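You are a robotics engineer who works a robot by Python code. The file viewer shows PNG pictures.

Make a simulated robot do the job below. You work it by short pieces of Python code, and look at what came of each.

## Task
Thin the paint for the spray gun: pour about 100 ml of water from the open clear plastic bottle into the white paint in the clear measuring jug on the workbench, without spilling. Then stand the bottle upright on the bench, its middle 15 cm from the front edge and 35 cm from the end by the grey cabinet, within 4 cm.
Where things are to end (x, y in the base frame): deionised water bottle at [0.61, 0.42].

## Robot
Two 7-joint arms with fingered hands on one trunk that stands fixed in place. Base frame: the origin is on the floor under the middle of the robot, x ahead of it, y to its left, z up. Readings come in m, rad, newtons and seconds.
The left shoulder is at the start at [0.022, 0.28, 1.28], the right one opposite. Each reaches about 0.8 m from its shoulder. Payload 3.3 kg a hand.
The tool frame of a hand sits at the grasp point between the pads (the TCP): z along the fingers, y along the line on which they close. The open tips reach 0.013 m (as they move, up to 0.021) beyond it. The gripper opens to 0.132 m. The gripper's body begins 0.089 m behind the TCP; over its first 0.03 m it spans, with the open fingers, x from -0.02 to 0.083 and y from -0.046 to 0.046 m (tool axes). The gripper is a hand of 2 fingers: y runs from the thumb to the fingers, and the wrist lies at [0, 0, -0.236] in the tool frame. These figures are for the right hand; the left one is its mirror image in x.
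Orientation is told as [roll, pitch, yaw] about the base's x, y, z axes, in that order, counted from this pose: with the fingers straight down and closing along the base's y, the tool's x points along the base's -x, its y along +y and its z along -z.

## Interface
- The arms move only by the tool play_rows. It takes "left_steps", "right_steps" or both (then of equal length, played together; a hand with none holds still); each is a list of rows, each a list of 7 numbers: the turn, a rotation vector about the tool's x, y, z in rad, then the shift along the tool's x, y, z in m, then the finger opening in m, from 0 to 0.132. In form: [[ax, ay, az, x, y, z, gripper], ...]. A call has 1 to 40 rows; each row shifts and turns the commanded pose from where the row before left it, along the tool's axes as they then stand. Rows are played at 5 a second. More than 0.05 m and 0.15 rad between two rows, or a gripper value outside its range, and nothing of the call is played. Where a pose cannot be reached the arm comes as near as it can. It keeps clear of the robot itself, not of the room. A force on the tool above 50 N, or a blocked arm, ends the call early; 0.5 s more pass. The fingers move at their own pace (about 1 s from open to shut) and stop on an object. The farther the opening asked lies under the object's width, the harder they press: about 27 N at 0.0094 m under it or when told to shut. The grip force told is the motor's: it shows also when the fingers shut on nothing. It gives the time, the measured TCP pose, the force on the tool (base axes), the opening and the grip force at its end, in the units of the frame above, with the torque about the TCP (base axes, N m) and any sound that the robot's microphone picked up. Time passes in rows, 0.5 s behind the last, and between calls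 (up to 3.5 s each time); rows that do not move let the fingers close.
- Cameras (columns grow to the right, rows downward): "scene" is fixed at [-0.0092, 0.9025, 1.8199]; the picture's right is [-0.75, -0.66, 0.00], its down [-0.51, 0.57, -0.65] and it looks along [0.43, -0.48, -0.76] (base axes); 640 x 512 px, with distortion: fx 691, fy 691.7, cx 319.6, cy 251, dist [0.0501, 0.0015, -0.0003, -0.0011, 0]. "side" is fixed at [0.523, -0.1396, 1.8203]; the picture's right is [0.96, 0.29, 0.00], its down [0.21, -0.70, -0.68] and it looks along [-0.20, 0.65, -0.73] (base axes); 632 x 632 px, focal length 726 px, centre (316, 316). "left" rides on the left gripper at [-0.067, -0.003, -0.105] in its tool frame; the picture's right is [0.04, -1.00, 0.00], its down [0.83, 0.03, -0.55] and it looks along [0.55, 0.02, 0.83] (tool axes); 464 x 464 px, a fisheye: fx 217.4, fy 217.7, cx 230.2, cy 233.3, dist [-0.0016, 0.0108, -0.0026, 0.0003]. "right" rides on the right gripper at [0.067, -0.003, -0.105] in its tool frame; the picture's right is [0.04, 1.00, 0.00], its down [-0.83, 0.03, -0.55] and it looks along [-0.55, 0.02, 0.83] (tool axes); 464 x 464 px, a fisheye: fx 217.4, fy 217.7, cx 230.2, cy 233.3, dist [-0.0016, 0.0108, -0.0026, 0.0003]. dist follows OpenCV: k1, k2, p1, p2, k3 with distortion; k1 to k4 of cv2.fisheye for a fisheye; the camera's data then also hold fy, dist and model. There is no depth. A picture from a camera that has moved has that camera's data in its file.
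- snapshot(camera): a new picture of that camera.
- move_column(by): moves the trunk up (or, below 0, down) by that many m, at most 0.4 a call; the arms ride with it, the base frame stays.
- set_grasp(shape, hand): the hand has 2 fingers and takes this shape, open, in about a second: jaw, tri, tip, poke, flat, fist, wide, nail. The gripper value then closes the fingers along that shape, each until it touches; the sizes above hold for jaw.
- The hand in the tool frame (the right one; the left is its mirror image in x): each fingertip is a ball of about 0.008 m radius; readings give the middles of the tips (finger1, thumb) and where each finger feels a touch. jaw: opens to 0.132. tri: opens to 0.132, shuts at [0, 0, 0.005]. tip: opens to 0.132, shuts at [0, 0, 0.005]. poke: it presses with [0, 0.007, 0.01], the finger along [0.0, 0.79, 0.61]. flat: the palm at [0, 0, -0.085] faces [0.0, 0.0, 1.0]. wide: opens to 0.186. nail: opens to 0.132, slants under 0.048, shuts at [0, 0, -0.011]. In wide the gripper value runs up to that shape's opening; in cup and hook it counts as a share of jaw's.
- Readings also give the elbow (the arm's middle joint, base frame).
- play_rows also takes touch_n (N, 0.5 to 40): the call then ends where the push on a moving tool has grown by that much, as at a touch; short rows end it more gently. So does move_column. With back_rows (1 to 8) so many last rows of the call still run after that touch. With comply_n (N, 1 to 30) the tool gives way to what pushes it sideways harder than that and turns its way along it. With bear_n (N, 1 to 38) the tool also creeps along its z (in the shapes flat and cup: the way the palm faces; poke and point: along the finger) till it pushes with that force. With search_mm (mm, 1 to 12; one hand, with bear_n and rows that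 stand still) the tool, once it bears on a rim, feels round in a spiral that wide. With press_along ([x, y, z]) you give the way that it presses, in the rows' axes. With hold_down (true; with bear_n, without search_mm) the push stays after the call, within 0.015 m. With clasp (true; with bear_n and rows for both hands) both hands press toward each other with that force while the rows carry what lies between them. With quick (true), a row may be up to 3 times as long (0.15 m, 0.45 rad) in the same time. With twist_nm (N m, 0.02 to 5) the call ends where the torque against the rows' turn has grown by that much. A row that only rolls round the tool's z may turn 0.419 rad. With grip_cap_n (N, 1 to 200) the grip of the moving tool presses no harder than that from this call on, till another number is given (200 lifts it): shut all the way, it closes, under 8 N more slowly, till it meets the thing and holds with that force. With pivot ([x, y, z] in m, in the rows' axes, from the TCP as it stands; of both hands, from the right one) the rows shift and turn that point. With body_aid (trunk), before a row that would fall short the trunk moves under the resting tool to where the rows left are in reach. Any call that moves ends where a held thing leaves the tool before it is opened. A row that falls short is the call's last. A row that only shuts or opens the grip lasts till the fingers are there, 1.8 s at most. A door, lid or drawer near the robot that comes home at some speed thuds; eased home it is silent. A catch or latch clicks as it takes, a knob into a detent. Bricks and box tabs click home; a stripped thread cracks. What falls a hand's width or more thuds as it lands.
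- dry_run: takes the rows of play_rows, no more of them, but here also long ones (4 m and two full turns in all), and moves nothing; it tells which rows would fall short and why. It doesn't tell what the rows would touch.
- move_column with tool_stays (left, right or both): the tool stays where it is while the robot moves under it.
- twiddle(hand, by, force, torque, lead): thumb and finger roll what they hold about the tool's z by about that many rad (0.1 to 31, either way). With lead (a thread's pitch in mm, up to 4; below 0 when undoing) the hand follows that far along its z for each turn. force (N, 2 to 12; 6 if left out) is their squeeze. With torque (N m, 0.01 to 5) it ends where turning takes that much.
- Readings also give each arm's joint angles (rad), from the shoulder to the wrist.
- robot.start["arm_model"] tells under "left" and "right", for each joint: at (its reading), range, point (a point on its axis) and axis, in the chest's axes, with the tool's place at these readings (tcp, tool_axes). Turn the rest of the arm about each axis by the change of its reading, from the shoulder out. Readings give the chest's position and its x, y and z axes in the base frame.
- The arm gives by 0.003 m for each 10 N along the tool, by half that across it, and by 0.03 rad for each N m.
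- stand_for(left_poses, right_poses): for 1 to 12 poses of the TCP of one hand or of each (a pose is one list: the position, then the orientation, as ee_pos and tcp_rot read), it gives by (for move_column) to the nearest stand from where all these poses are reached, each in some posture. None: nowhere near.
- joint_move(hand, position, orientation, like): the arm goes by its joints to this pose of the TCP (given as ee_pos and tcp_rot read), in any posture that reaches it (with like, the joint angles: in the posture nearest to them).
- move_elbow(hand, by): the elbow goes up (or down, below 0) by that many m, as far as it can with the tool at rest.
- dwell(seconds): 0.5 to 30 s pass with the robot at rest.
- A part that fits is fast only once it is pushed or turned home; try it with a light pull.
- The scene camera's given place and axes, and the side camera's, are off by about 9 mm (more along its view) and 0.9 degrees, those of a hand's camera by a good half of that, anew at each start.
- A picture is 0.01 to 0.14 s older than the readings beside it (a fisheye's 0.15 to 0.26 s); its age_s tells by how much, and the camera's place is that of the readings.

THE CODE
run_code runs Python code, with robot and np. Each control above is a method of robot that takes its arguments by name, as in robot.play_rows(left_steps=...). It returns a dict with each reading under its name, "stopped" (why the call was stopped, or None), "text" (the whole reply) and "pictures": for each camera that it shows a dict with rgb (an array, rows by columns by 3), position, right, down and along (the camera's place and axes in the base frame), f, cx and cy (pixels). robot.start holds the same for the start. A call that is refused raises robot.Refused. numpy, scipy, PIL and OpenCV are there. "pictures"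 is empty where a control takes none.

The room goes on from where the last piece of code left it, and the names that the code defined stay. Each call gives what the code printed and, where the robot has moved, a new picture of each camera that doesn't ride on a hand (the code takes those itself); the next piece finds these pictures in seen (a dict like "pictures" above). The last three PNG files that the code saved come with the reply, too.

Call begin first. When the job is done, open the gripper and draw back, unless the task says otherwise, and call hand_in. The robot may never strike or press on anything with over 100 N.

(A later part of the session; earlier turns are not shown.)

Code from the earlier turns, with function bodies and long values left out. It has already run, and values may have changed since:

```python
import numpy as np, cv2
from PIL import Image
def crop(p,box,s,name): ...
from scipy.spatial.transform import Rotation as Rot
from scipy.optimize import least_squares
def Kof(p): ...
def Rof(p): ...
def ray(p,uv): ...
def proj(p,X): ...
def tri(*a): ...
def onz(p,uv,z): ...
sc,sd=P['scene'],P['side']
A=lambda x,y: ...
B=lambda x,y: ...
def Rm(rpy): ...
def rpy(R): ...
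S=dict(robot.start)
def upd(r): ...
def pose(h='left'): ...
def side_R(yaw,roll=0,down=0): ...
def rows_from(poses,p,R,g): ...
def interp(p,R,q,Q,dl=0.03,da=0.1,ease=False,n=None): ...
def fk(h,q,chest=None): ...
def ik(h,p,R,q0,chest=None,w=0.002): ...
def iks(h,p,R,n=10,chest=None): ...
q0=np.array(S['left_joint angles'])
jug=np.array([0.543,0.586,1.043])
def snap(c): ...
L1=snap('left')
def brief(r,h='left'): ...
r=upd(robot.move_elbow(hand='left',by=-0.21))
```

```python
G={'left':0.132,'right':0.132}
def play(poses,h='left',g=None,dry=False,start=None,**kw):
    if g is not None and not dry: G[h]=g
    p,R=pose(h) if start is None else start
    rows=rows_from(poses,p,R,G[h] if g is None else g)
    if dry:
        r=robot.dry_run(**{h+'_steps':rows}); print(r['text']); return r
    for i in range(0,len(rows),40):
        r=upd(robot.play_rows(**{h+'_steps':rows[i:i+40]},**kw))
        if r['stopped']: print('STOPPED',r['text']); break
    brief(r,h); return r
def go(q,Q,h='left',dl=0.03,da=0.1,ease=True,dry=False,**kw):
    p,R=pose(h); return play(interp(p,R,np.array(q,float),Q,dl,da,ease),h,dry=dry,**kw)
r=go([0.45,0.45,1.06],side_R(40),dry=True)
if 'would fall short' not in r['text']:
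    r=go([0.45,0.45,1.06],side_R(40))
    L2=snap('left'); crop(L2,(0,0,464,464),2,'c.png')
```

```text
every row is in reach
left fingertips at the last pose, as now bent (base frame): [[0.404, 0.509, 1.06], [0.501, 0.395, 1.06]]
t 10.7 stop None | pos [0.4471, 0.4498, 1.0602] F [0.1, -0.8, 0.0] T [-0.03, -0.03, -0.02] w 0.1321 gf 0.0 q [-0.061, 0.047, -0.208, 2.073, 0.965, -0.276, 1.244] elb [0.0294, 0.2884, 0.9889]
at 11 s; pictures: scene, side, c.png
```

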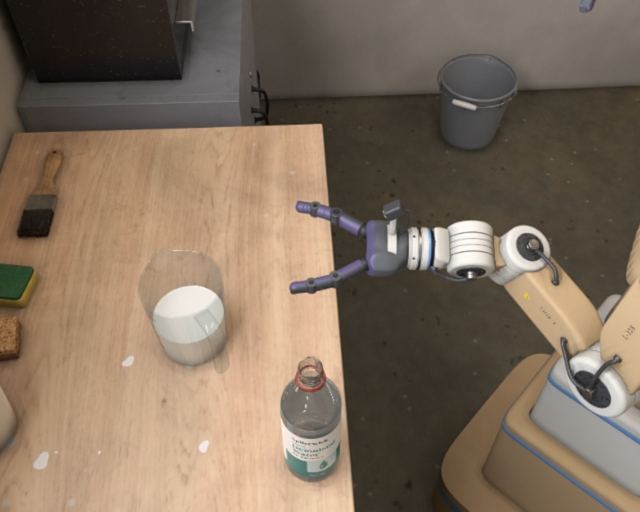

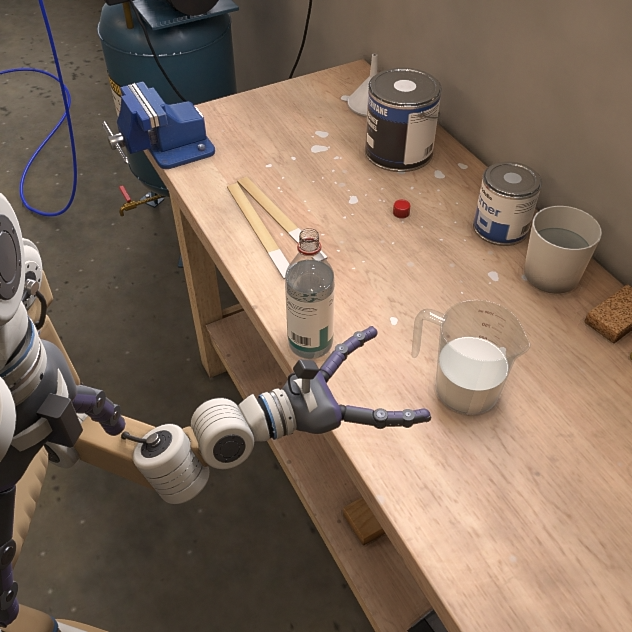

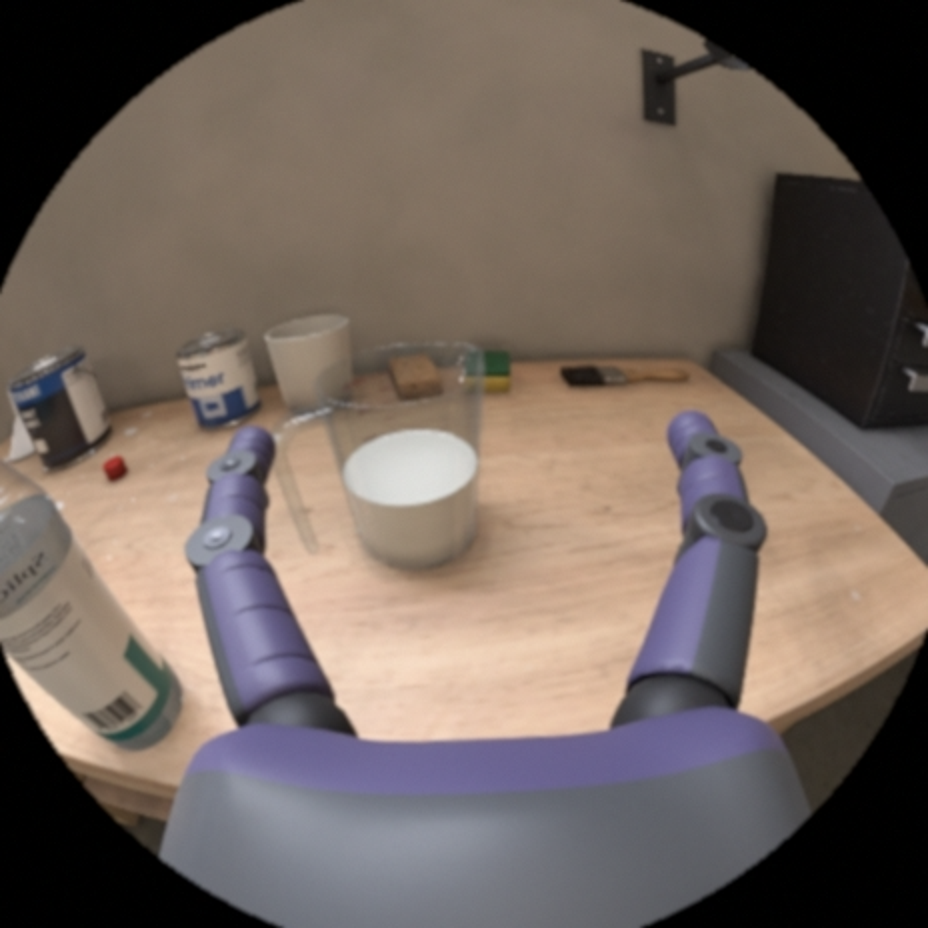

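```python
def tips(h='left'):
    p,R=pose(h); return np.array(S[h+'_fingertips'])@R.T+p
CAL=[]
def keep():
    d=dict(scene=snap('scene'),side=snap('side'),left=snap('left'),tips=tips(),pose=pose()); CAL.append(d); return d
d=keep()
print(proj(d['scene'],d['tips']),proj(d['side'],d['tips']),proj(d['left'],d['tips'])*2)
p,R=pose()
w1=(np.array([0.335,0.42,1.03]),side_R(45)); w2=(np.array([0.215,0.545,1.01]),side_R(42))
path=interp(p,R,*w1,ease=True)+interp(*w1,*w2,ease=True)
r=play(path,dry=True)
if 'would fall short' not in r['text']:
    r=play(path)
    d=keep(); crop(d['left'],(0,0,464,464),2,'c.png')
    print(proj(d['scene'],d['tips']),proj(d['side'],d['tips']))
```

```text
[[285.1112 294.6046]
 [291.0689 215.6131]] [[370.5645 339.9537]
 [422.3902 422.4522]] [[233.9396 459.5357]
 [685.7382 443.6553]]
every row is in reach
left fingertips at the last pose, as now bent (base frame): [[0.17, 0.602, 1.009], [0.27, 0.492, 1.009]]
t 14.2 stop None | pos [0.2156, 0.5449, 1.0106] F [0.0, 0.8, 0.1] T [0.02, -0.02, 0.01] w 0.1321 gf 0.0 q [-0.96, 0.344, -0.037, 2.248, 1.021, 0.033, 1.932] elb [-0.1877, 0.3779, 1.1028]
[[373.321  469.3417]
 [367.2712 362.2103]] [[239.7866 284.9425]
 [276.0859 350.0752]]
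at 14 s; pictures: scene, side, c.png
```

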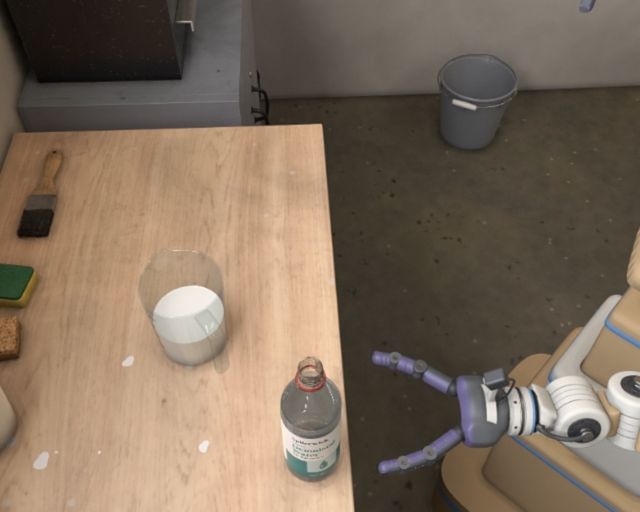

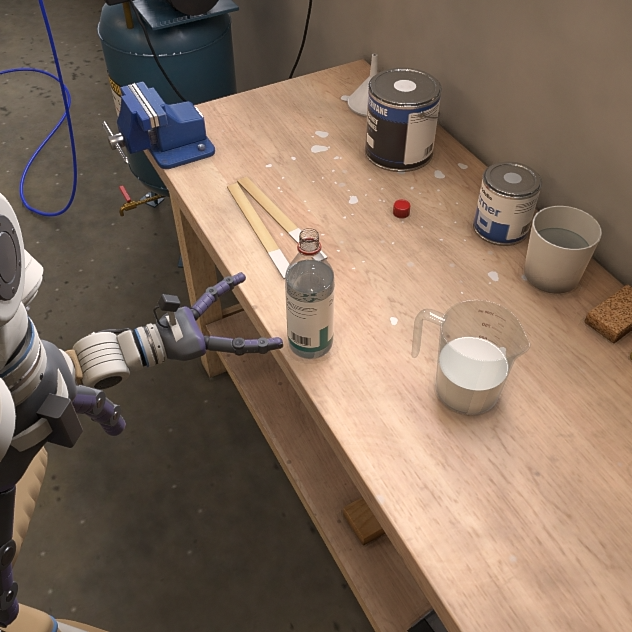

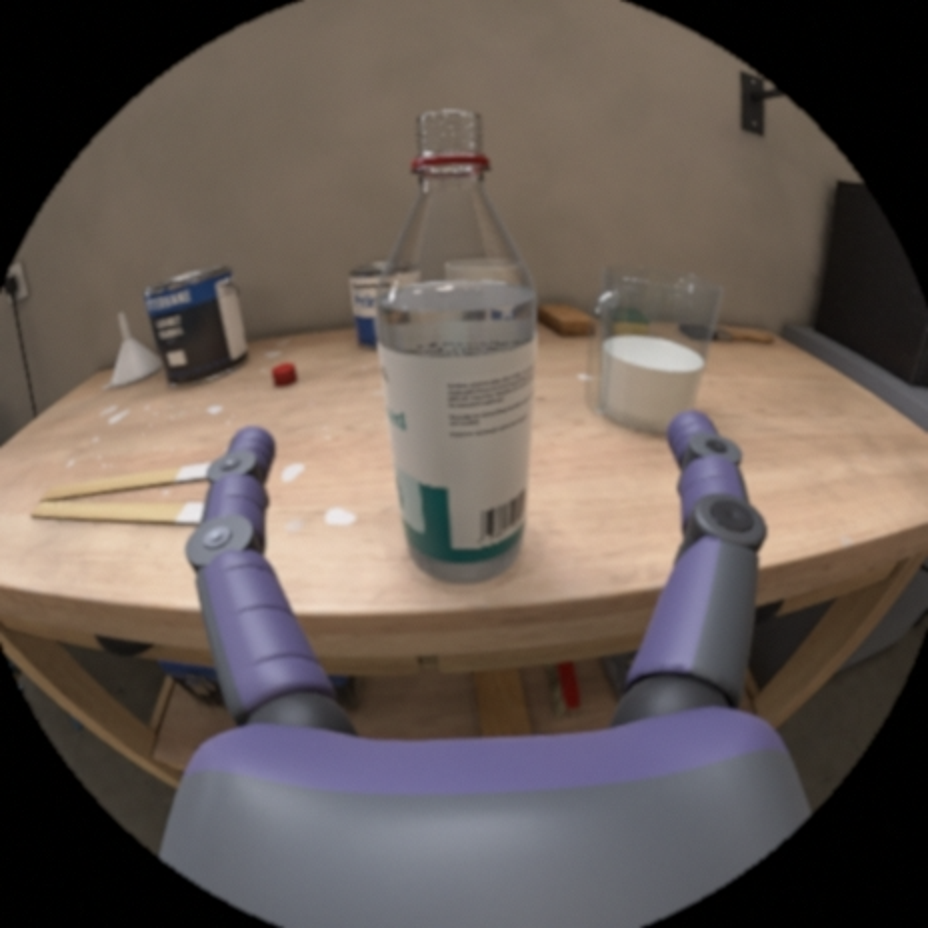

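```python
from PIL import ImageDraw
def tile(items,s=8,half=20,cols=4,name='a.png'):
    W=2*half*s; out=Image.new('RGB',(W*cols,W*((len(items)+cols-1)//cols)))
    for i,(p,uv) in enumerate(items):
        x0,y0=int(round(uv[0]))-half,int(round(uv[1]))-half
        im=Image.fromarray(p['rgb']).crop((x0,y0,x0+2*half,y0+2*half)).resize((W,W),Image.BICUBIC); dr=ImageDraw.Draw(im)
        u,v=(uv[0]-x0+.5)*s,(uv[1]-y0+.5)*s
        dr.line((u-8,v,u+8,v),fill='lime'); dr.line((u,v-8,u,v+8),fill='lime'); dr.text((3,3),f'{i}: {uv[0]:.1f},{uv[1]:.1f}',fill='yellow')
        out.paste(im,((i%cols)*W,(i//cols)*W))
    out.save(name)
Rr=Rm(robot.start['left_tcp_rot']); tips0=np.array(robot.start['left_fingertips'])@Rr.T+robot.start['left_ee_pos']
tips1=np.array(robot.start['left_fingertips'])@Rm([0.149,-1.57,-0.153]).T+[0.6013,0.3303,1.25]
print(proj(sc,tips0),proj(sd,tips0),proj(sc,tips1),proj(sd,tips1))
it=[]
for d in CAL:
    for c in('scene','side'):
        for uv in proj(d[c],d['tips']): it.append((d[c],uv))
for c in (sc,sd):
    for uv in proj(c,tips0): it.append((c,uv))
tile(it)
crop(CAL[1]['left'],(170,40,290,300),4,'b.png')
crop(CAL[1]['left'],(100,190,380,260),4,'c.png')
```

```text
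[[434.6186 216.2664]
 [501.6897 153.0825]] [[235.5566 301.4883]
 [182.7312 401.5566]] [[224.2061  83.8751]
 [299.0915  37.7874]] [[545.9209 337.4508]
 [530.5114 455.1085]]
at 14 s; pictures: a.png, b.png, c.png
```

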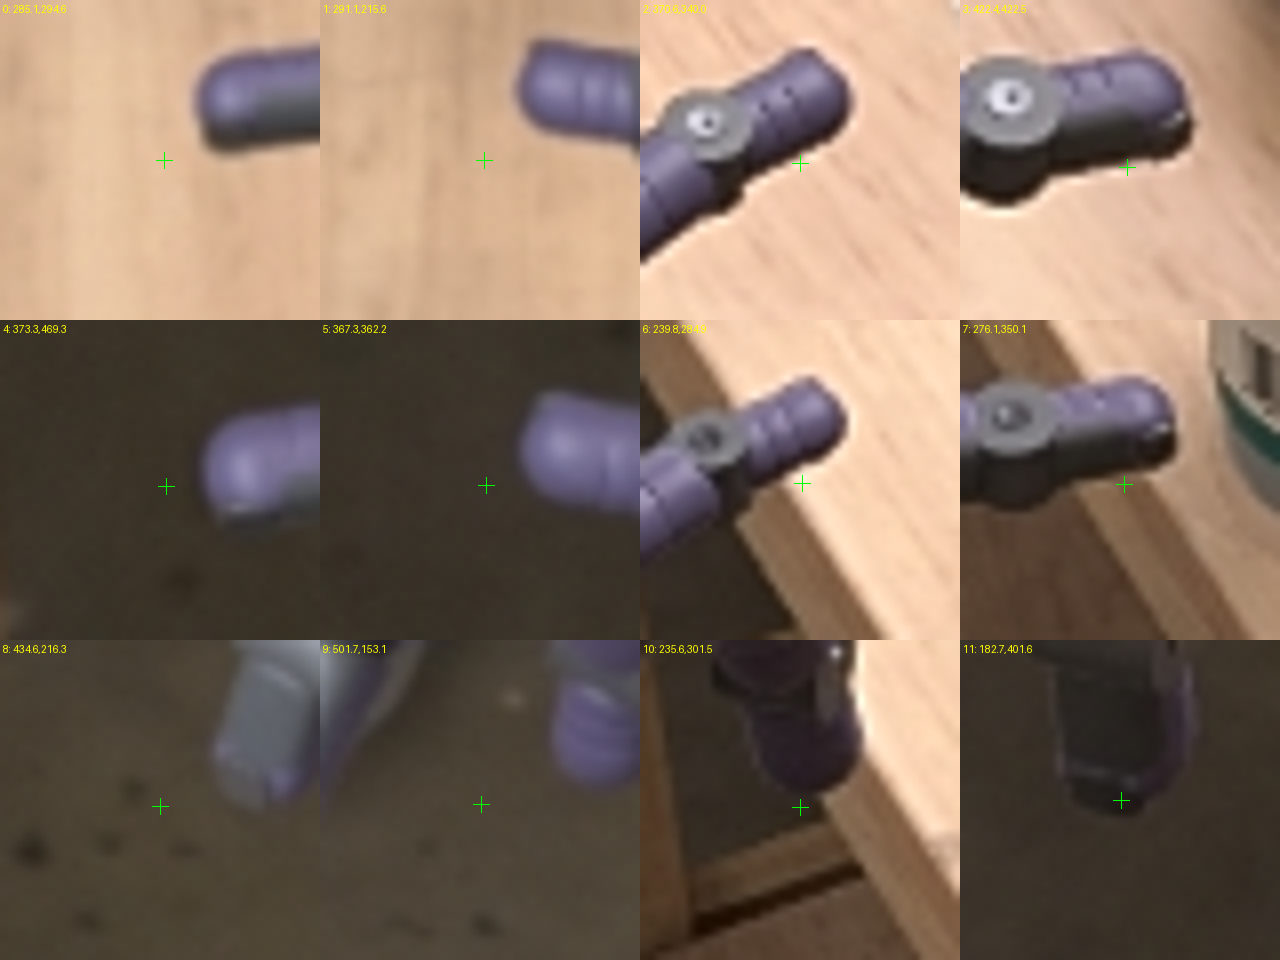

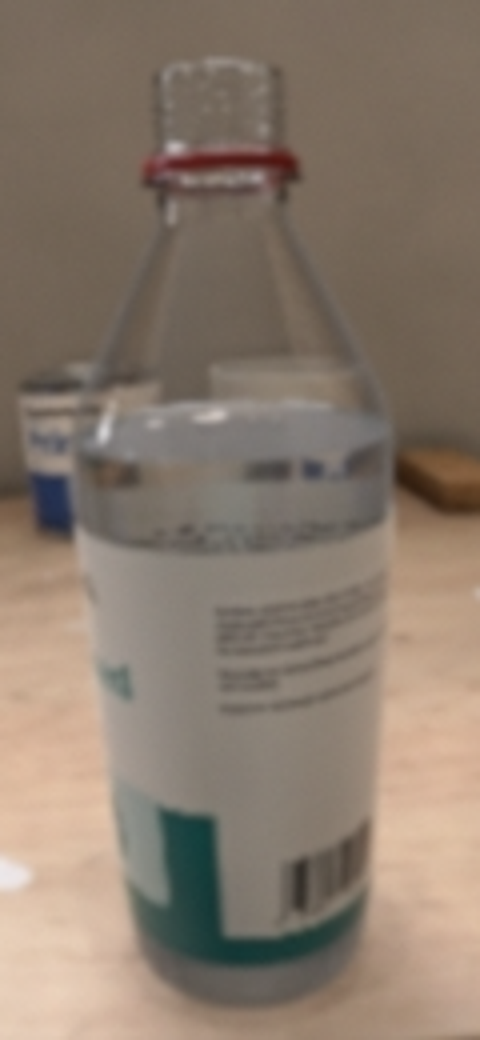

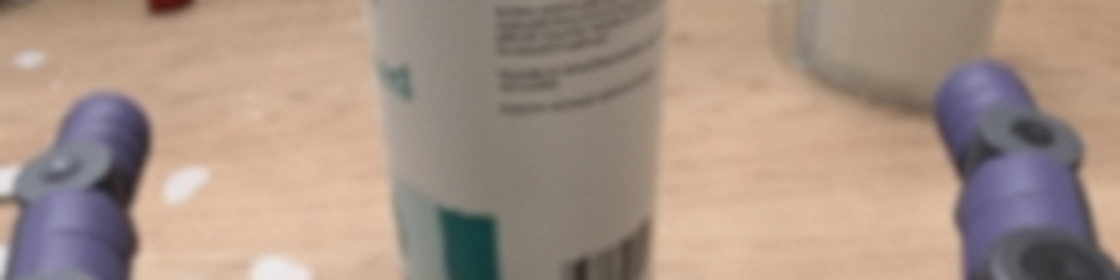

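```python
def corr(p,x):
    q=dict(p); R=Rof(p); Rn=Rot.from_rotvec(x[:3]).as_matrix()@R
    q['right'],q['down'],q['along']=Rn; q['position']=np.array(p['position'])+R.T@x[3:6]; return q
c0,c1=CAL[0],CAL[1]
fix=[]
def addf(cn,p,X,uv,sg=1.0): fix.append((cn,p,np.array(X),np.array(uv,float),sg))
offs=[(9.25,-7.25),(9.25,-9),(1,-8.9),(2.2,-7.7),(11.2,-2.2),(10.7,-4.7),(.75,-8.2),(1.4,-7.7),(12.5,-5.7),(14.5,-7.7),(1,-8.1),(1,-6.5)]
k=0
for T in (c0['tips'],c1['tips'],tips0):
    for cn,p in(('scene',sc),('side',sd)):
        for X in T: addf(cn,p,X,proj(p,X)+offs[k]); k+=1
for X,a,b in zip(tips1,[(235,74),(311,26)],[(546,329),(532,447)]): addf('scene',sc,X,a,1.5); addf('side',sd,X,b,1.5)
for X,a in zip(c1['tips'],[(125.6,223.9),(345.1,215.9)]): addf('left',c1['left'],X,a,1.5)
H=lambda x,y:(x/2-.25,y/2-.25)
feat={'mouth':[('scene',sc,A(762,548)),('side',sd,B(196,100)),('left',c1['left'],(223.9,58.4))],
'ring':[('scene',sc,A(762,595)),('side',sd,B(197,146)),('left',c1['left'],(224.6,82.6))],
'paint':[('scene',sc,A(275,337)),('side',sd,B(855,614)),('left',c0['left'],H(411,464)),('left',c1['left'],H(653,353))],
'cap':[('side',sd,(401,208)),('left',c1['left'],H(284,374)),('left',c0['left'],H(115,468))],
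'hend':[('scene',sc,A(408,555)),('side',sd,B(620,580)),('left',c0['left'],H(312,547))],
'spot1':[('scene',sc,A(335,866)),('side',sd,B(536,442))],
'spot3':[('side',sd,(353,200)),('left',c1['left'],H(292,471))],
'bcorner':[('scene',sc,(14,132)),('left',c0['left'],H(697,362)),('left',L1,H(378,459))]}
del feat['spot3']
names=list(feat); X0=np.array([tri(*[(p,uv) for _,p,uv in feat[n]])[0] for n in names])
ci={'scene':0,'side':1,'left':2}
def res(x):
    C=x[:18].reshape(3,6);X=x[18:].reshape(-1,3);r=[]
    for cn,p,Y,uv,sg in fix: r+=list((proj(corr(p,C[ci[cn]]),Y)-uv)/sg)
    for n,Y in zip(names,X):
        for cn,p,uv in feat[n]: r+=list((proj(corr(p,C[ci[cn]]),Y)-uv)/1.0)
    for i,s in enumerate((1,1,.6)): r+=list(C[i,:3]/(0.011*s))+list(C[i,3:]/(0.007*s))
    return np.array(r)
s=least_squares(res,np.r_[np.zeros(18),X0.ravel()],loss='soft_l1')
CC=dict(zip(ci,s.x[:18].reshape(3,6))); print(CC); print(s.fun.round(1))
for n,Y in zip(names,s.x[18:].reshape(-1,3)): print(n,Y)
```

```text
{'scene': array([ 0.0129,  0.005 ,  0.0068, -0.0088, -0.0029,  0.0149]), 'side': array([ 0.0106,  0.0022, -0.0011,  0.0006,  0.0003,  0.0023]), 'left': array([ 0.0013, -0.0078, -0.0018, -0.0042,  0.0031, -0.0044])}
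[-0.   0.9 -0.   1.3  0.3  1.  -0.8 -0.2 -1.  -0.8 -0.7 -0.1  0.2  0.3 -0.3 -0.1  1.1 -0.7  0.4  0.2 -0.2  0.2 -0.1 -1.2 -0.9 -0.5  1.2  0.2 -0.8  0.4  0.
  0.1 -0.8  0.2  0.7  0.2 -0.   0.   0.2  0.5 -0.2 -0.2 -0.1 -0.9  0.   0.5 -0.8  0.1  0.2  0.2 -0.1 -0.4  0.5 -0.4 -0.   0.5 -0.5 -0.1  0.1  0.6  0.6 -1.
  1.3  0.7  0.5 -0.9  1.  -0.2  0.   0.   0.  -0.   0.1 -0.3 -0.4  0.5 -0.2 -0.1  1.2  0.5  0.6 -1.3 -0.4  2.1  1.   0.2 -0.1  0.1  0.   0.3  0.2 -1.2 -0.3
 -1.   0.7 -1.1]
mouth [0.2815 0.6096 1.1218]
ring [0.2811 0.6104 1.0987]
paint [0.5487 0.592  0.9464]
cap [0.3524 0.9821 0.8957]
hend [0.4576 0.6108 0.9135]
spot1 [0.4042 0.7021 0.8793]
bcorner [1.204  0.5027 0.8659]
at 14 s; pictures: none, as the robot has not moved
```

```python
def cc(p,n): return corr(p,CC[n]) if n in CC else p
def circle(c,r,R=np.eye(3),n=60):
    t=np.linspace(0,2*np.pi,n); return np.array(c)+np.c_[r*np.cos(t),r*np.sin(t),0*t]@R.T
def overlay(p,curves,box,s,name=None):
    im=Image.fromarray(p['rgb']).crop(box); im=im.resize((int(im.width*s),int(im.height*s)),Image.BICUBIC); dr=ImageDraw.Draw(im)
    for cv in curves:
        uv=(np.atleast_2d(proj(p,cv))-box[:2]+.5)*s
        for u,v in uv: dr.ellipse((u-1,v-1,u+1,v+1),fill='lime')
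    if name: im.save(name)
    return im
def hcat(ims,name):
    o=Image.new('RGB',(sum(i.width for i in ims),max(i.height for i in ims)));x=0
    for i in ims:o.paste(i,(x,0));x+=i.width
    o.save(name)
Lc=cc(c1['left'],'left'); bc=np.array([0.2812,0.610]); 
def bz(uv):  # point on the vertical plane through the bottle axis, facing the camera
    o=Lc['position']; n=np.r_[bc-o[:2],0]; n/=np.linalg.norm(n); d=ray(Lc,uv); t=((np.r_[bc,0]-o)@n)/(d@n); X=o+t*d
    return round(float((X-np.r_[bc,0])@np.array([n[1],-n[0],0])),4),round(float(X[2]),4)
b=lambda x,y:(170+x/4-.375,40+y/4-.375)
for l,r_ in [((153,78),(283,72)),((141,172),(301,168)),((160,215),(286,210)),((120,310),(333,300)),((85,400),(378,390)),((74,460),(397,450)),((76,540),(395,530)),((100,740),(387,730)),((125,900),(376,890)),((80,442),(390,432))]:
    print(bz(b(*l)),bz(b(*r_)))
zb=0.88
bot_c=[circle([*bc,z],r_) for z,r_ in((zb,0.033),(zb+0.012,0.037),(1.04,0.037),(1.0987,0.017),(1.1218,0.0138))]
jc=np.array([0.5487,0.592])
jug_c=[circle([*jc,z],r_) for z,r_ in((zb,0.048),(0.9464,0.051),(1.024,0.057))]
hcat([overlay(cc(sc,'scene'),bot_c,(270,345,350,490),5),overlay(cc(sd,'side'),bot_c,(275,220,345,365),5),overlay(Lc,bot_c,(170,40,290,300),3)],'a.png')
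hcat([overlay(cc(sc,'scene'),jug_c,(130,240,240,380),5),overlay(cc(sd,'side'),jug_c,(405,290,535,425),5)],'b.png')
hcat([overlay(cc(c0['left'],'left'),jug_c,(130,160,255,295),5),overlay(Lc,jug_c,(280,120,380,225),6)],'c.png')
```

```text
(-0.0131, 1.1218) (0.0147, 1.122)
(-0.0167, 1.0998) (0.0179, 1.0992)
(-0.0131, 1.0895) (0.0143, 1.0894)
(-0.0232, 1.0681) (0.0243, 1.0684)
(-0.0329, 1.0477) (0.0346, 1.0472)
(-0.0368, 1.0334) (0.0393, 1.0326)
(-0.0385, 1.0133) (0.0394, 1.0125)
(-0.0389, 0.9562) (0.0397, 0.9556)
(-0.0386, 0.8981) (0.0397, 0.8979)
(-0.035, 1.0377) (0.0375, 1.0371)
at 14 s; pictures: a.png, b.png, c.png
```

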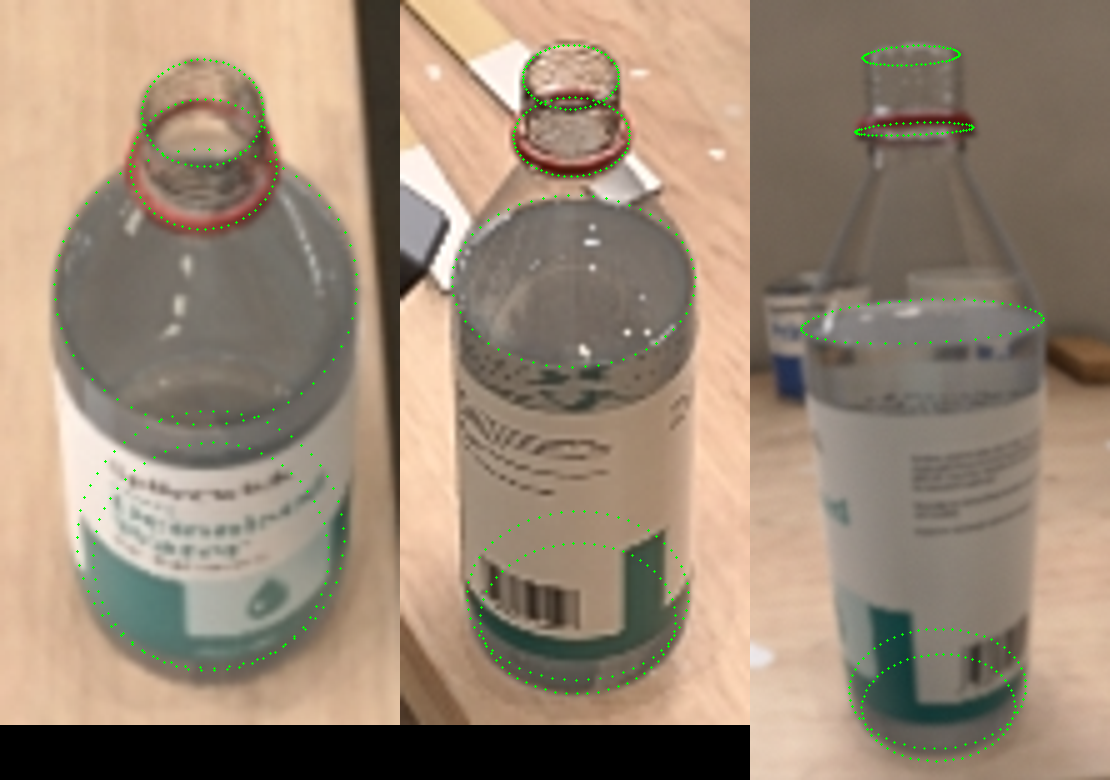

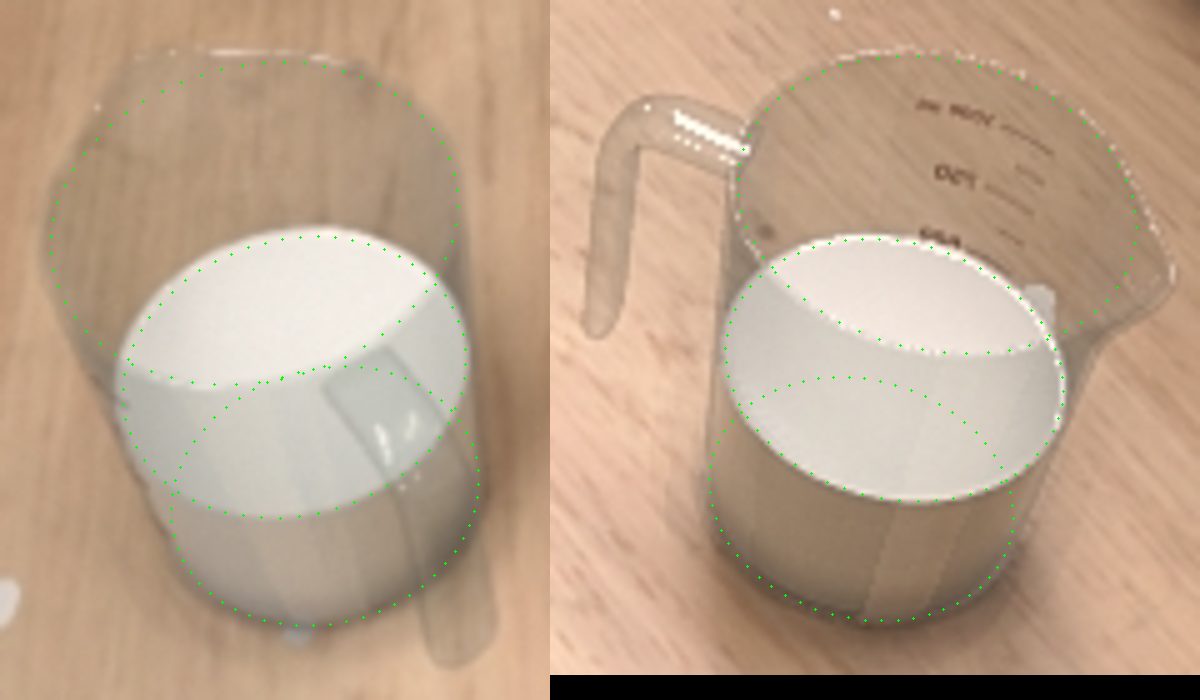

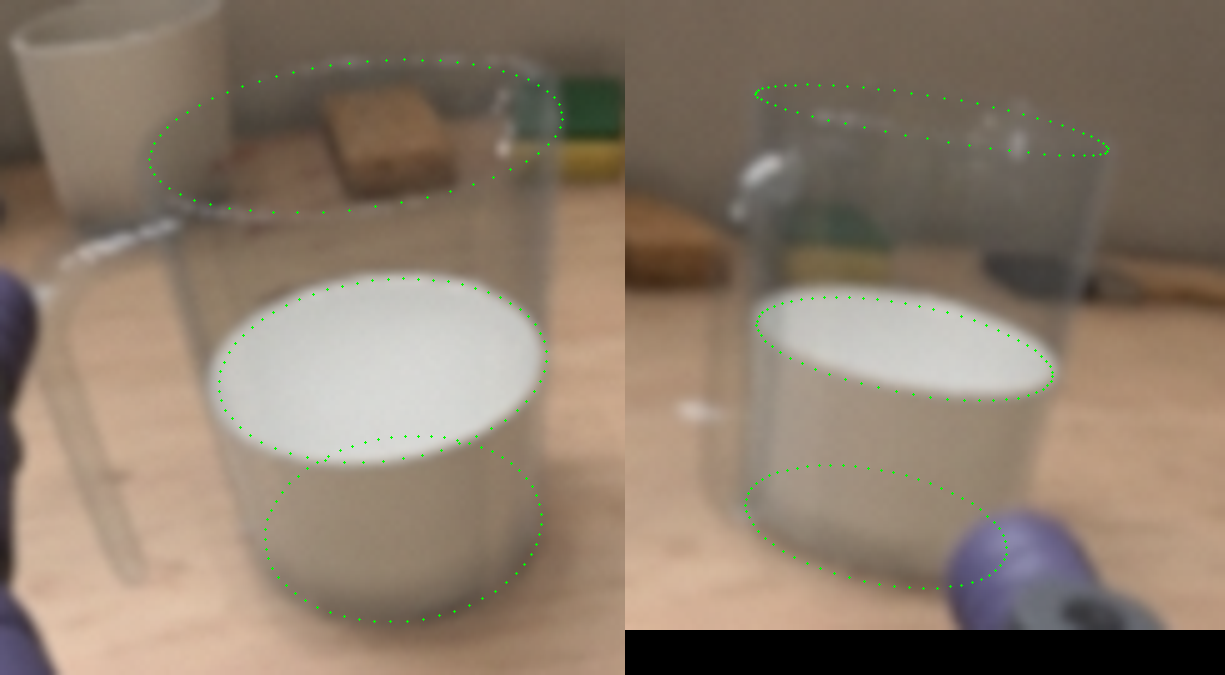

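```python
prof_h=np.array([0,0.012,0.135,0.153,0.1675,0.188,0.2095,0.242]); prof_r=np.array([0.034,0.039,0.039,0.038,0.0338,0.0238,0.0137,0.0137])
def vol_below(theta,head=0.0,wall=0.0008):
    th=np.radians(theta);h=np.linspace(0.001,0.242,800);r=np.interp(h,prof_h,prof_r)-wall
    lipz=0.242*np.cos(th)-(prof_r[-1]-wall)*np.sin(th)+head
    u=np.clip((lipz-h*np.cos(th))/np.sin(th)/r,-1,1)
    return (r*r*(np.arcsin(u)+u*np.sqrt(1-u*u)+np.pi/2)).sum()*(h[1]-h[0])*1e6
h=np.linspace(0.001,0.158,500);print('V0',(np.pi*(np.interp(h,prof_h,prof_r)-0.0008)**2).mean()*0.157e6)
for t in range(50,92,2): print(t,round(vol_below(t)),round(vol_below(t,0.005)),round(vol_below(t,0.01)))
for i in range(3):
    r=upd(robot.dwell(seconds=3)); print(r['text'] if i==0 else (r['left_force'],r['left_ft_torque']))
```

```text
V0 709.5394694209592
50 828 832 834
52 827 831 834
54 827 831 834
56 826 830 834
58 824 830 833
60 821 829 833
62 816 828 832
64 808 824 832
66 799 818 831
68 786 810 827
70 771 798 820
72 751 784 810
74 724 764 796
76 690 737 777
78 643 701 750
80 583 650 711
82 515 587 656
84 443 517 591
86 370 445 520
88 298 371 447
90 227 298 374
clock: 17.2
left_ee_pos: [0.2157, 0.5448, 1.0105]
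left_tcp_rot: [-2.026, -1.568, 2.761]
left_force: [-0.8, 1.0, -0.4]
left_mean force: [-0.04, -0.09, 0.19]
left_ft_torque: [-0.01, 0.0, -0.01]
left_gripper_width: 0.1321
left_grasp_force: 0.1
left_shape: jaw
left_fingertips: [[-0.0002, 0.0739, 0.0052], [-0.0004, -0.0745, 0.0047]]
left_joint angles: [-0.958, 0.344, -0.038, 2.248, 1.023, 0.031, 1.93]
left_elbow: [-0.1886, 0.3759, 1.0988]
right_ee_pos: [0.2813, 0.039, 1.3503]
right_tcp_rot: [-0.001, 0.003, 0.0]
right_force: [0.1, 0.6, -0.5]
right_mean force: [-0.08, -0.02, 0.0]
right_ft_torque: [0.0, -0.02, 0.01]
right_gripper_width: 0.1322
right_grasp_force: 0.0
right_shape: jaw
right_fingertips: [[-0.0003, 0.0748, 0.005], [0.0008, -0.0739, 0.0049]]
right_joint angles: [2.588, -0.311, -2.182, 0.799, 0.984, 1.923, -2.794]
right_elbow: [0.179, -0.1685, 1.5031]
trunk travel left (down, up): [-0.561, 0.199]
chest position: [0.0031, 0.0028, 1.2803]
chest axes: [[0.9999, 0.0, -0.0101], [0.0, 1.0, -0.0018], [0.0101, 0.0018, 0.9999]]
([-0.9, 0.9, 0.6], [-0.01, -0.05, 0.0])
([0.1, -0.7, 0.7], [0.01, 0.02, 0.03])
at 23 s; pictures: scene, side
```

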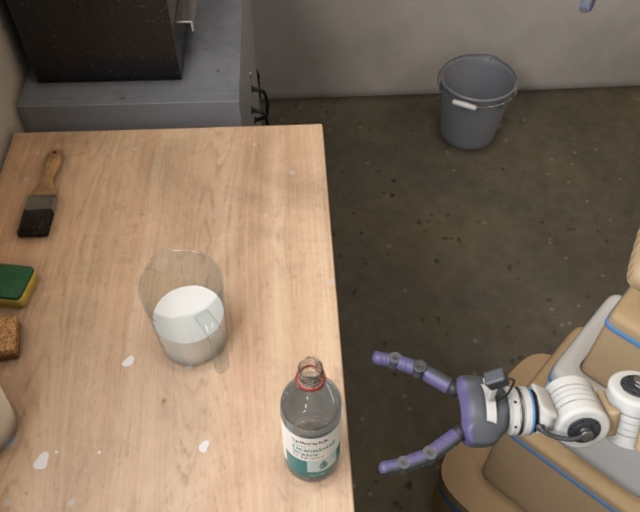

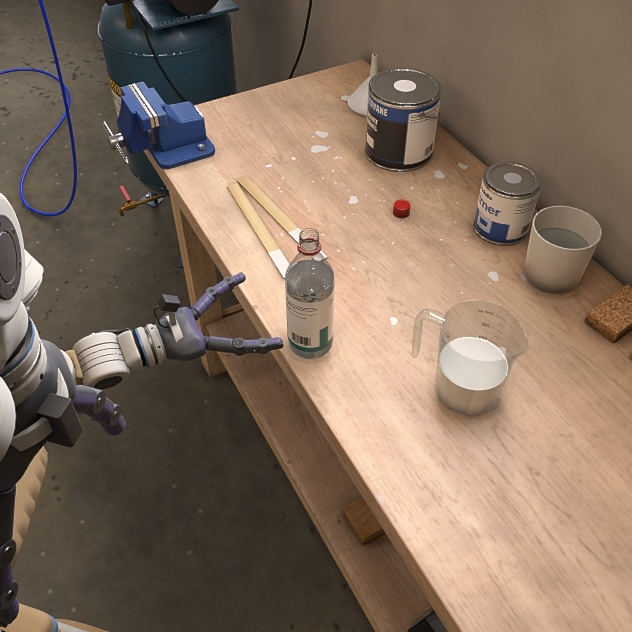

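```python
bc=np.array([0.2814,0.6096]); Rg=side_R(42); zg=0.975
pre=np.r_[bc,zg]-0.09*Rg[:,2]
go(pre,Rg)
r=play([pose()]*4,g=0.076); print(r['left_fingertips'])
s1=snap('scene'); p,R=pose()
overlay(cc(s1,'scene'),[circle(p-0.008*R[:,2],0.039),p[None]],(350,330,530,500),5,'a.png')
r=play([pose()]*4,g=0.132)
```

```text
t 23.9 stop None | pos [0.2163, 0.5488, 0.9749] F [0.3, -0.2, 0.6] T [-0.02, 0.01, -0.01] w 0.1321 gf 0.0 q [-0.899, 0.325, -0.045, 2.093, 1.005, 0.087, 2.002] elb [-0.1779, 0.3754, 1.0889]
t 26.3 stop None | pos [0.2158, 0.5487, 0.9748] F [0.5, 0.3, 0.6] T [0.04, -0.01, 0.01] w 0.0766 gf 0.1 q [-0.901, 0.325, -0.045, 2.096, 1.004, 0.084, 2.0] elb [-0.1779, 0.3754, 1.0889]
[[-0.0001, 0.0455, 0.0049], [0.0008, -0.0456, 0.0051]]
t 27.9 stop None | pos [0.2158, 0.5487, 0.9748] F [0.6, -1.6, -0.2] T [0.02, 0.03, 0.02] w 0.132 gf 0.1 q [-0.901, 0.325, -0.045, 2.096, 1.004, 0.084, 2.0] elb [-0.1779, 0.3754, 1.0889]
at 28 s; pictures: scene, side, a.png
```

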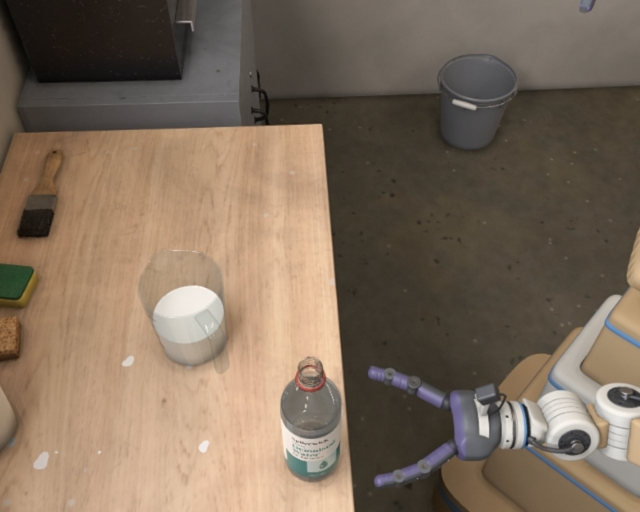

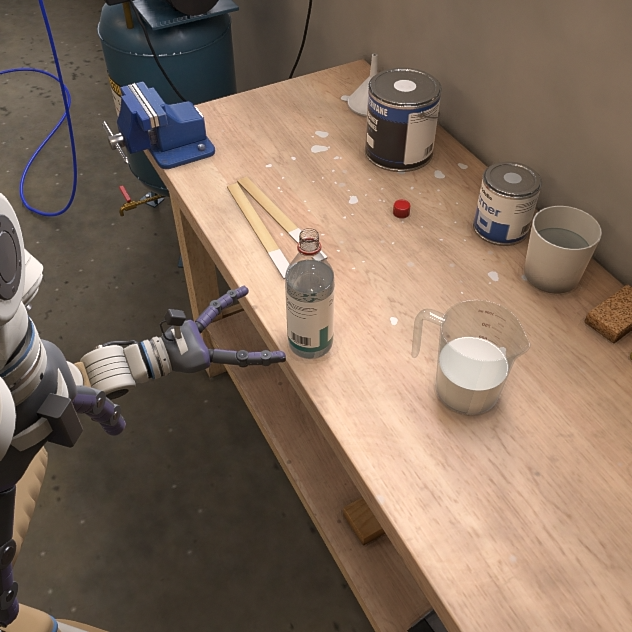

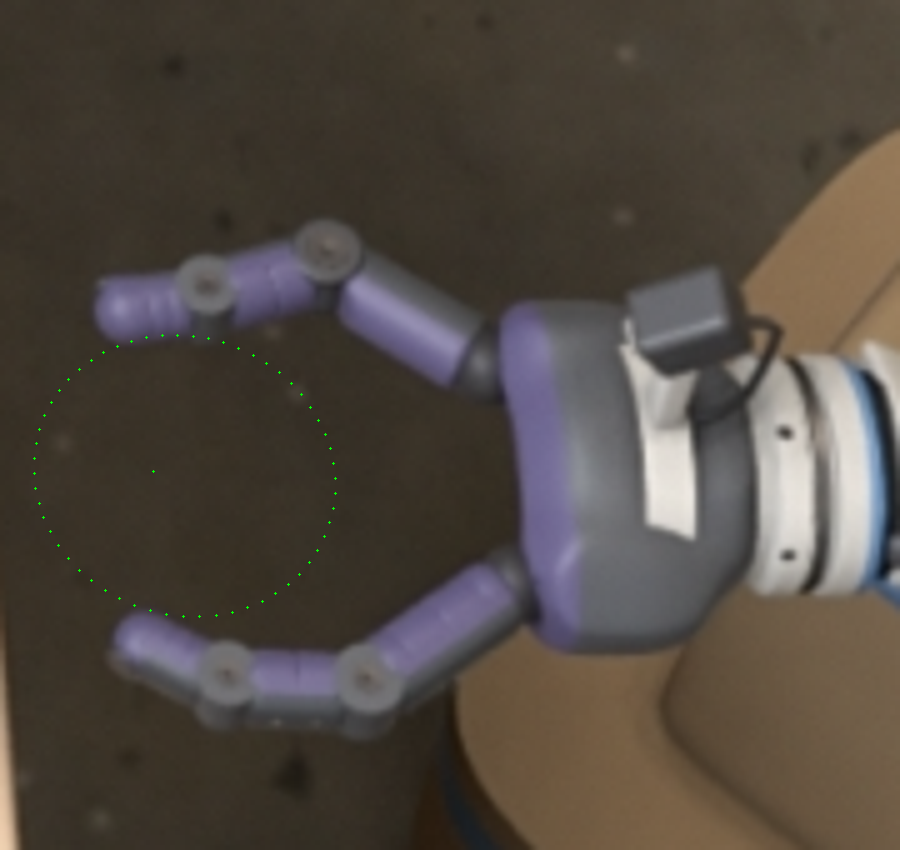

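```python
p,R=pose(); s1c=cc(s1,'scene')
f=lambda x,y,dz:R.T@(onz(s1c,(350+x/5-.4,330+y/5-.4),p[2]+dz)-p)
for n,a in dict(tipT=(125,308,0),DIPT=(207,283,.010),PIPT=(328,250,.011),MCPT=(478,360,0),tipF=(143,642,0),DIPF=(227,672,.010),PIPF=(365,678,.011),MCPF=(507,585,0),palm=(523,470,0.0)).items(): print(n,f(*a))
r=upd(robot.dwell(seconds=20)); print(r['left_mean force']); F0=r['left_mean force']
L=snap('left'); bot_c=[circle([*bc,z],r_) for z,r_ in((zb,0.034),(zb+0.012,0.039),(1.038,0.0365),(1.0987,0.017),(1.1218,0.0138))]
overlay(cc(L,'left'),bot_c,(130,0,330,300),3,'a.png')
```

```text
tipT [-0.0003 -0.0469  0.0049]
DIPT [-0.0102 -0.0489 -0.0165]
PIPT [-0.0111 -0.0583 -0.0494]
MCPT [ 0.0003 -0.032  -0.0879]
tipF [0.0003 0.0458 0.0051]
DIPF [-0.0095  0.0576 -0.0143]
PIPF [-0.0103  0.0594 -0.048 ]
MCPF [ 0.0007  0.0304 -0.0879]
palm [ 0.0006 -0.0008 -0.0959]
[0.01, 0.04, 0.03]
at 48 s; pictures: scene, side, a.png
```

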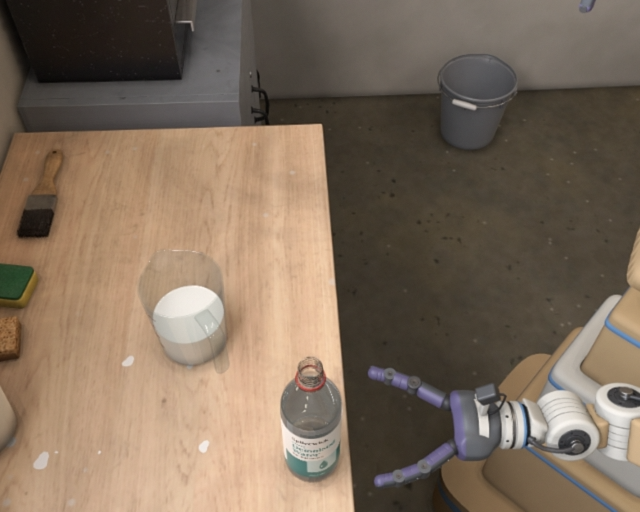

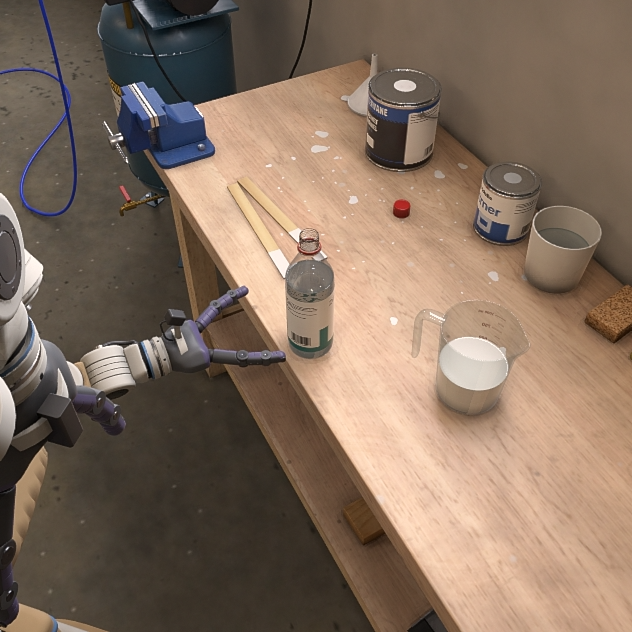

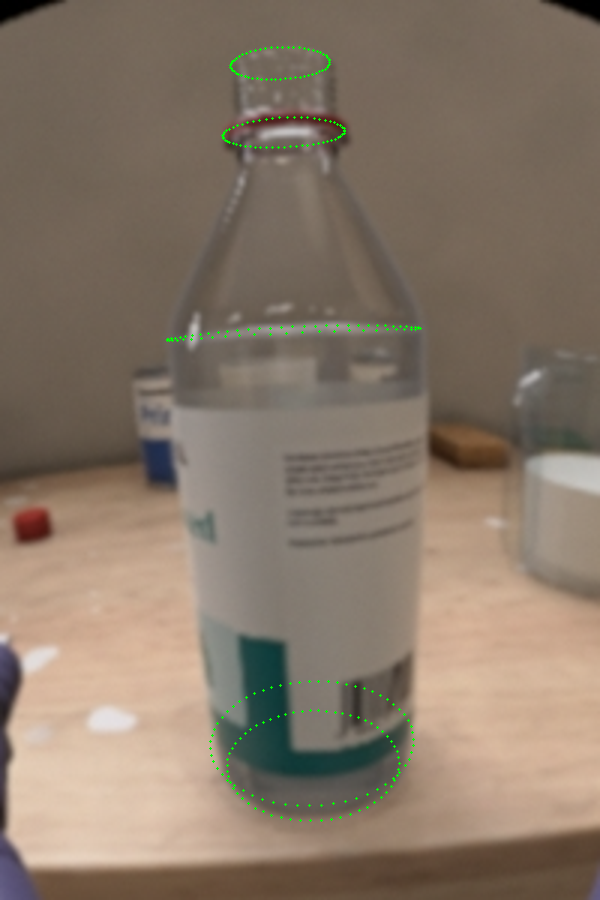

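```python
bc=np.array([0.2820,0.6091])
r=play([pose()]*2,g=0.115)
go(np.r_[bc,zg]+0.015*Rg[:,2],Rg,dl=0.015)
go(np.r_[bc,zg]+0.036*Rg[:,2],Rg,dl=0.005,touch_n=3)
print(S['text'])
s1=snap('scene');s2=snap('side');L=snap('left')
bot_c=[circle([*bc,z],r_) for z,r_ in((zb,0.034),(zg,0.039),(1.0987,0.017),(1.1218,0.0138))]
hcat([overlay(cc(s1,'scene'),bot_c,(250,340,400,500),4),overlay(cc(s2,'side'),bot_c,(230,220,380,380),4)],'a.png')
crop(L,(0,0,464,464),2,'c.png')
```

```text
t 49.4 stop None | pos [0.2158, 0.5487, 0.9748] F [-0.1, 1.1, 0.2] T [0.05, -0.01, -0.03] w 0.112 gf 0.1 q [-0.901, 0.325, -0.045, 2.096, 1.004, 0.084, 2.0] elb [-0.1779, 0.3754, 1.0889]
t 52.0 stop None | pos [0.2912, 0.6185, 0.9734] F [-0.5, -0.6, -0.3] T [0.01, -0.01, 0.0] w 0.113 gf 0.2 q [-0.668, 0.494, 0.065, 1.887, 0.89, -0.103, 2.142] elb [-0.1165, 0.4209, 1.0638]
t 53.8 stop None | pos [0.31, 0.6343, 0.9763] F [-0.2, 0.4, -0.3] T [-0.03, 0.02, -0.02] w 0.113 gf 0.0 q [-0.613, 0.524, 0.084, 1.838, 0.852, -0.134, 2.164] elb [-0.1022, 0.4266, 1.0605]
clock: 53.8
left_ee_pos: [0.31, 0.6343, 0.9763]
left_tcp_rot: [-2.229, -1.566, 2.96]
left_force: [-0.2, 0.4, -0.3]
left_ft_torque: [-0.03, 0.02, -0.02]
left_gripper_width: 0.113
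left_grasp_force: 0.0
left_shape: jaw
left_fingertips: [[0.0, 0.0655, 0.0057], [0.0, -0.066, 0.0051]]
left_joint angles: [-0.613, 0.524, 0.084, 1.838, 0.852, -0.134, 2.164]
left_elbow: [-0.1022, 0.4266, 1.0605]
right_ee_pos: [0.2814, 0.0391, 1.3504]
right_tcp_rot: [-0.001, 0.003, 0.0]
right_force: [0.2, -0.3, -1.3]
right_ft_torque: [-0.02, 0.02, -0.06]
right_gripper_width: 0.1322
right_grasp_force: 0.1
right_shape: jaw
right_fingertips: [[-0.0003, 0.0748, 0.005], [0.0008, -0.0739, 0.0049]]
right_joint angles: [2.592, -0.309, -2.18, 0.803, 0.984, 1.923, -2.793]
right_elbow: [0.1799, -0.1696, 1.5011]
left joints allow a turn about the tool's z of: [5.411, -1.396]
trunk travel left (down, up): [-0.561, 0.199]
chest position: [0.0043, 0.0036, 1.279]
chest axes: [[0.9999, 0.0, -0.0107], [0.0, 1.0, -0.0023], [0.0107, 0.0023, 0.9999]]
at 54 s; pictures: scene, side, a.png, c.png
```

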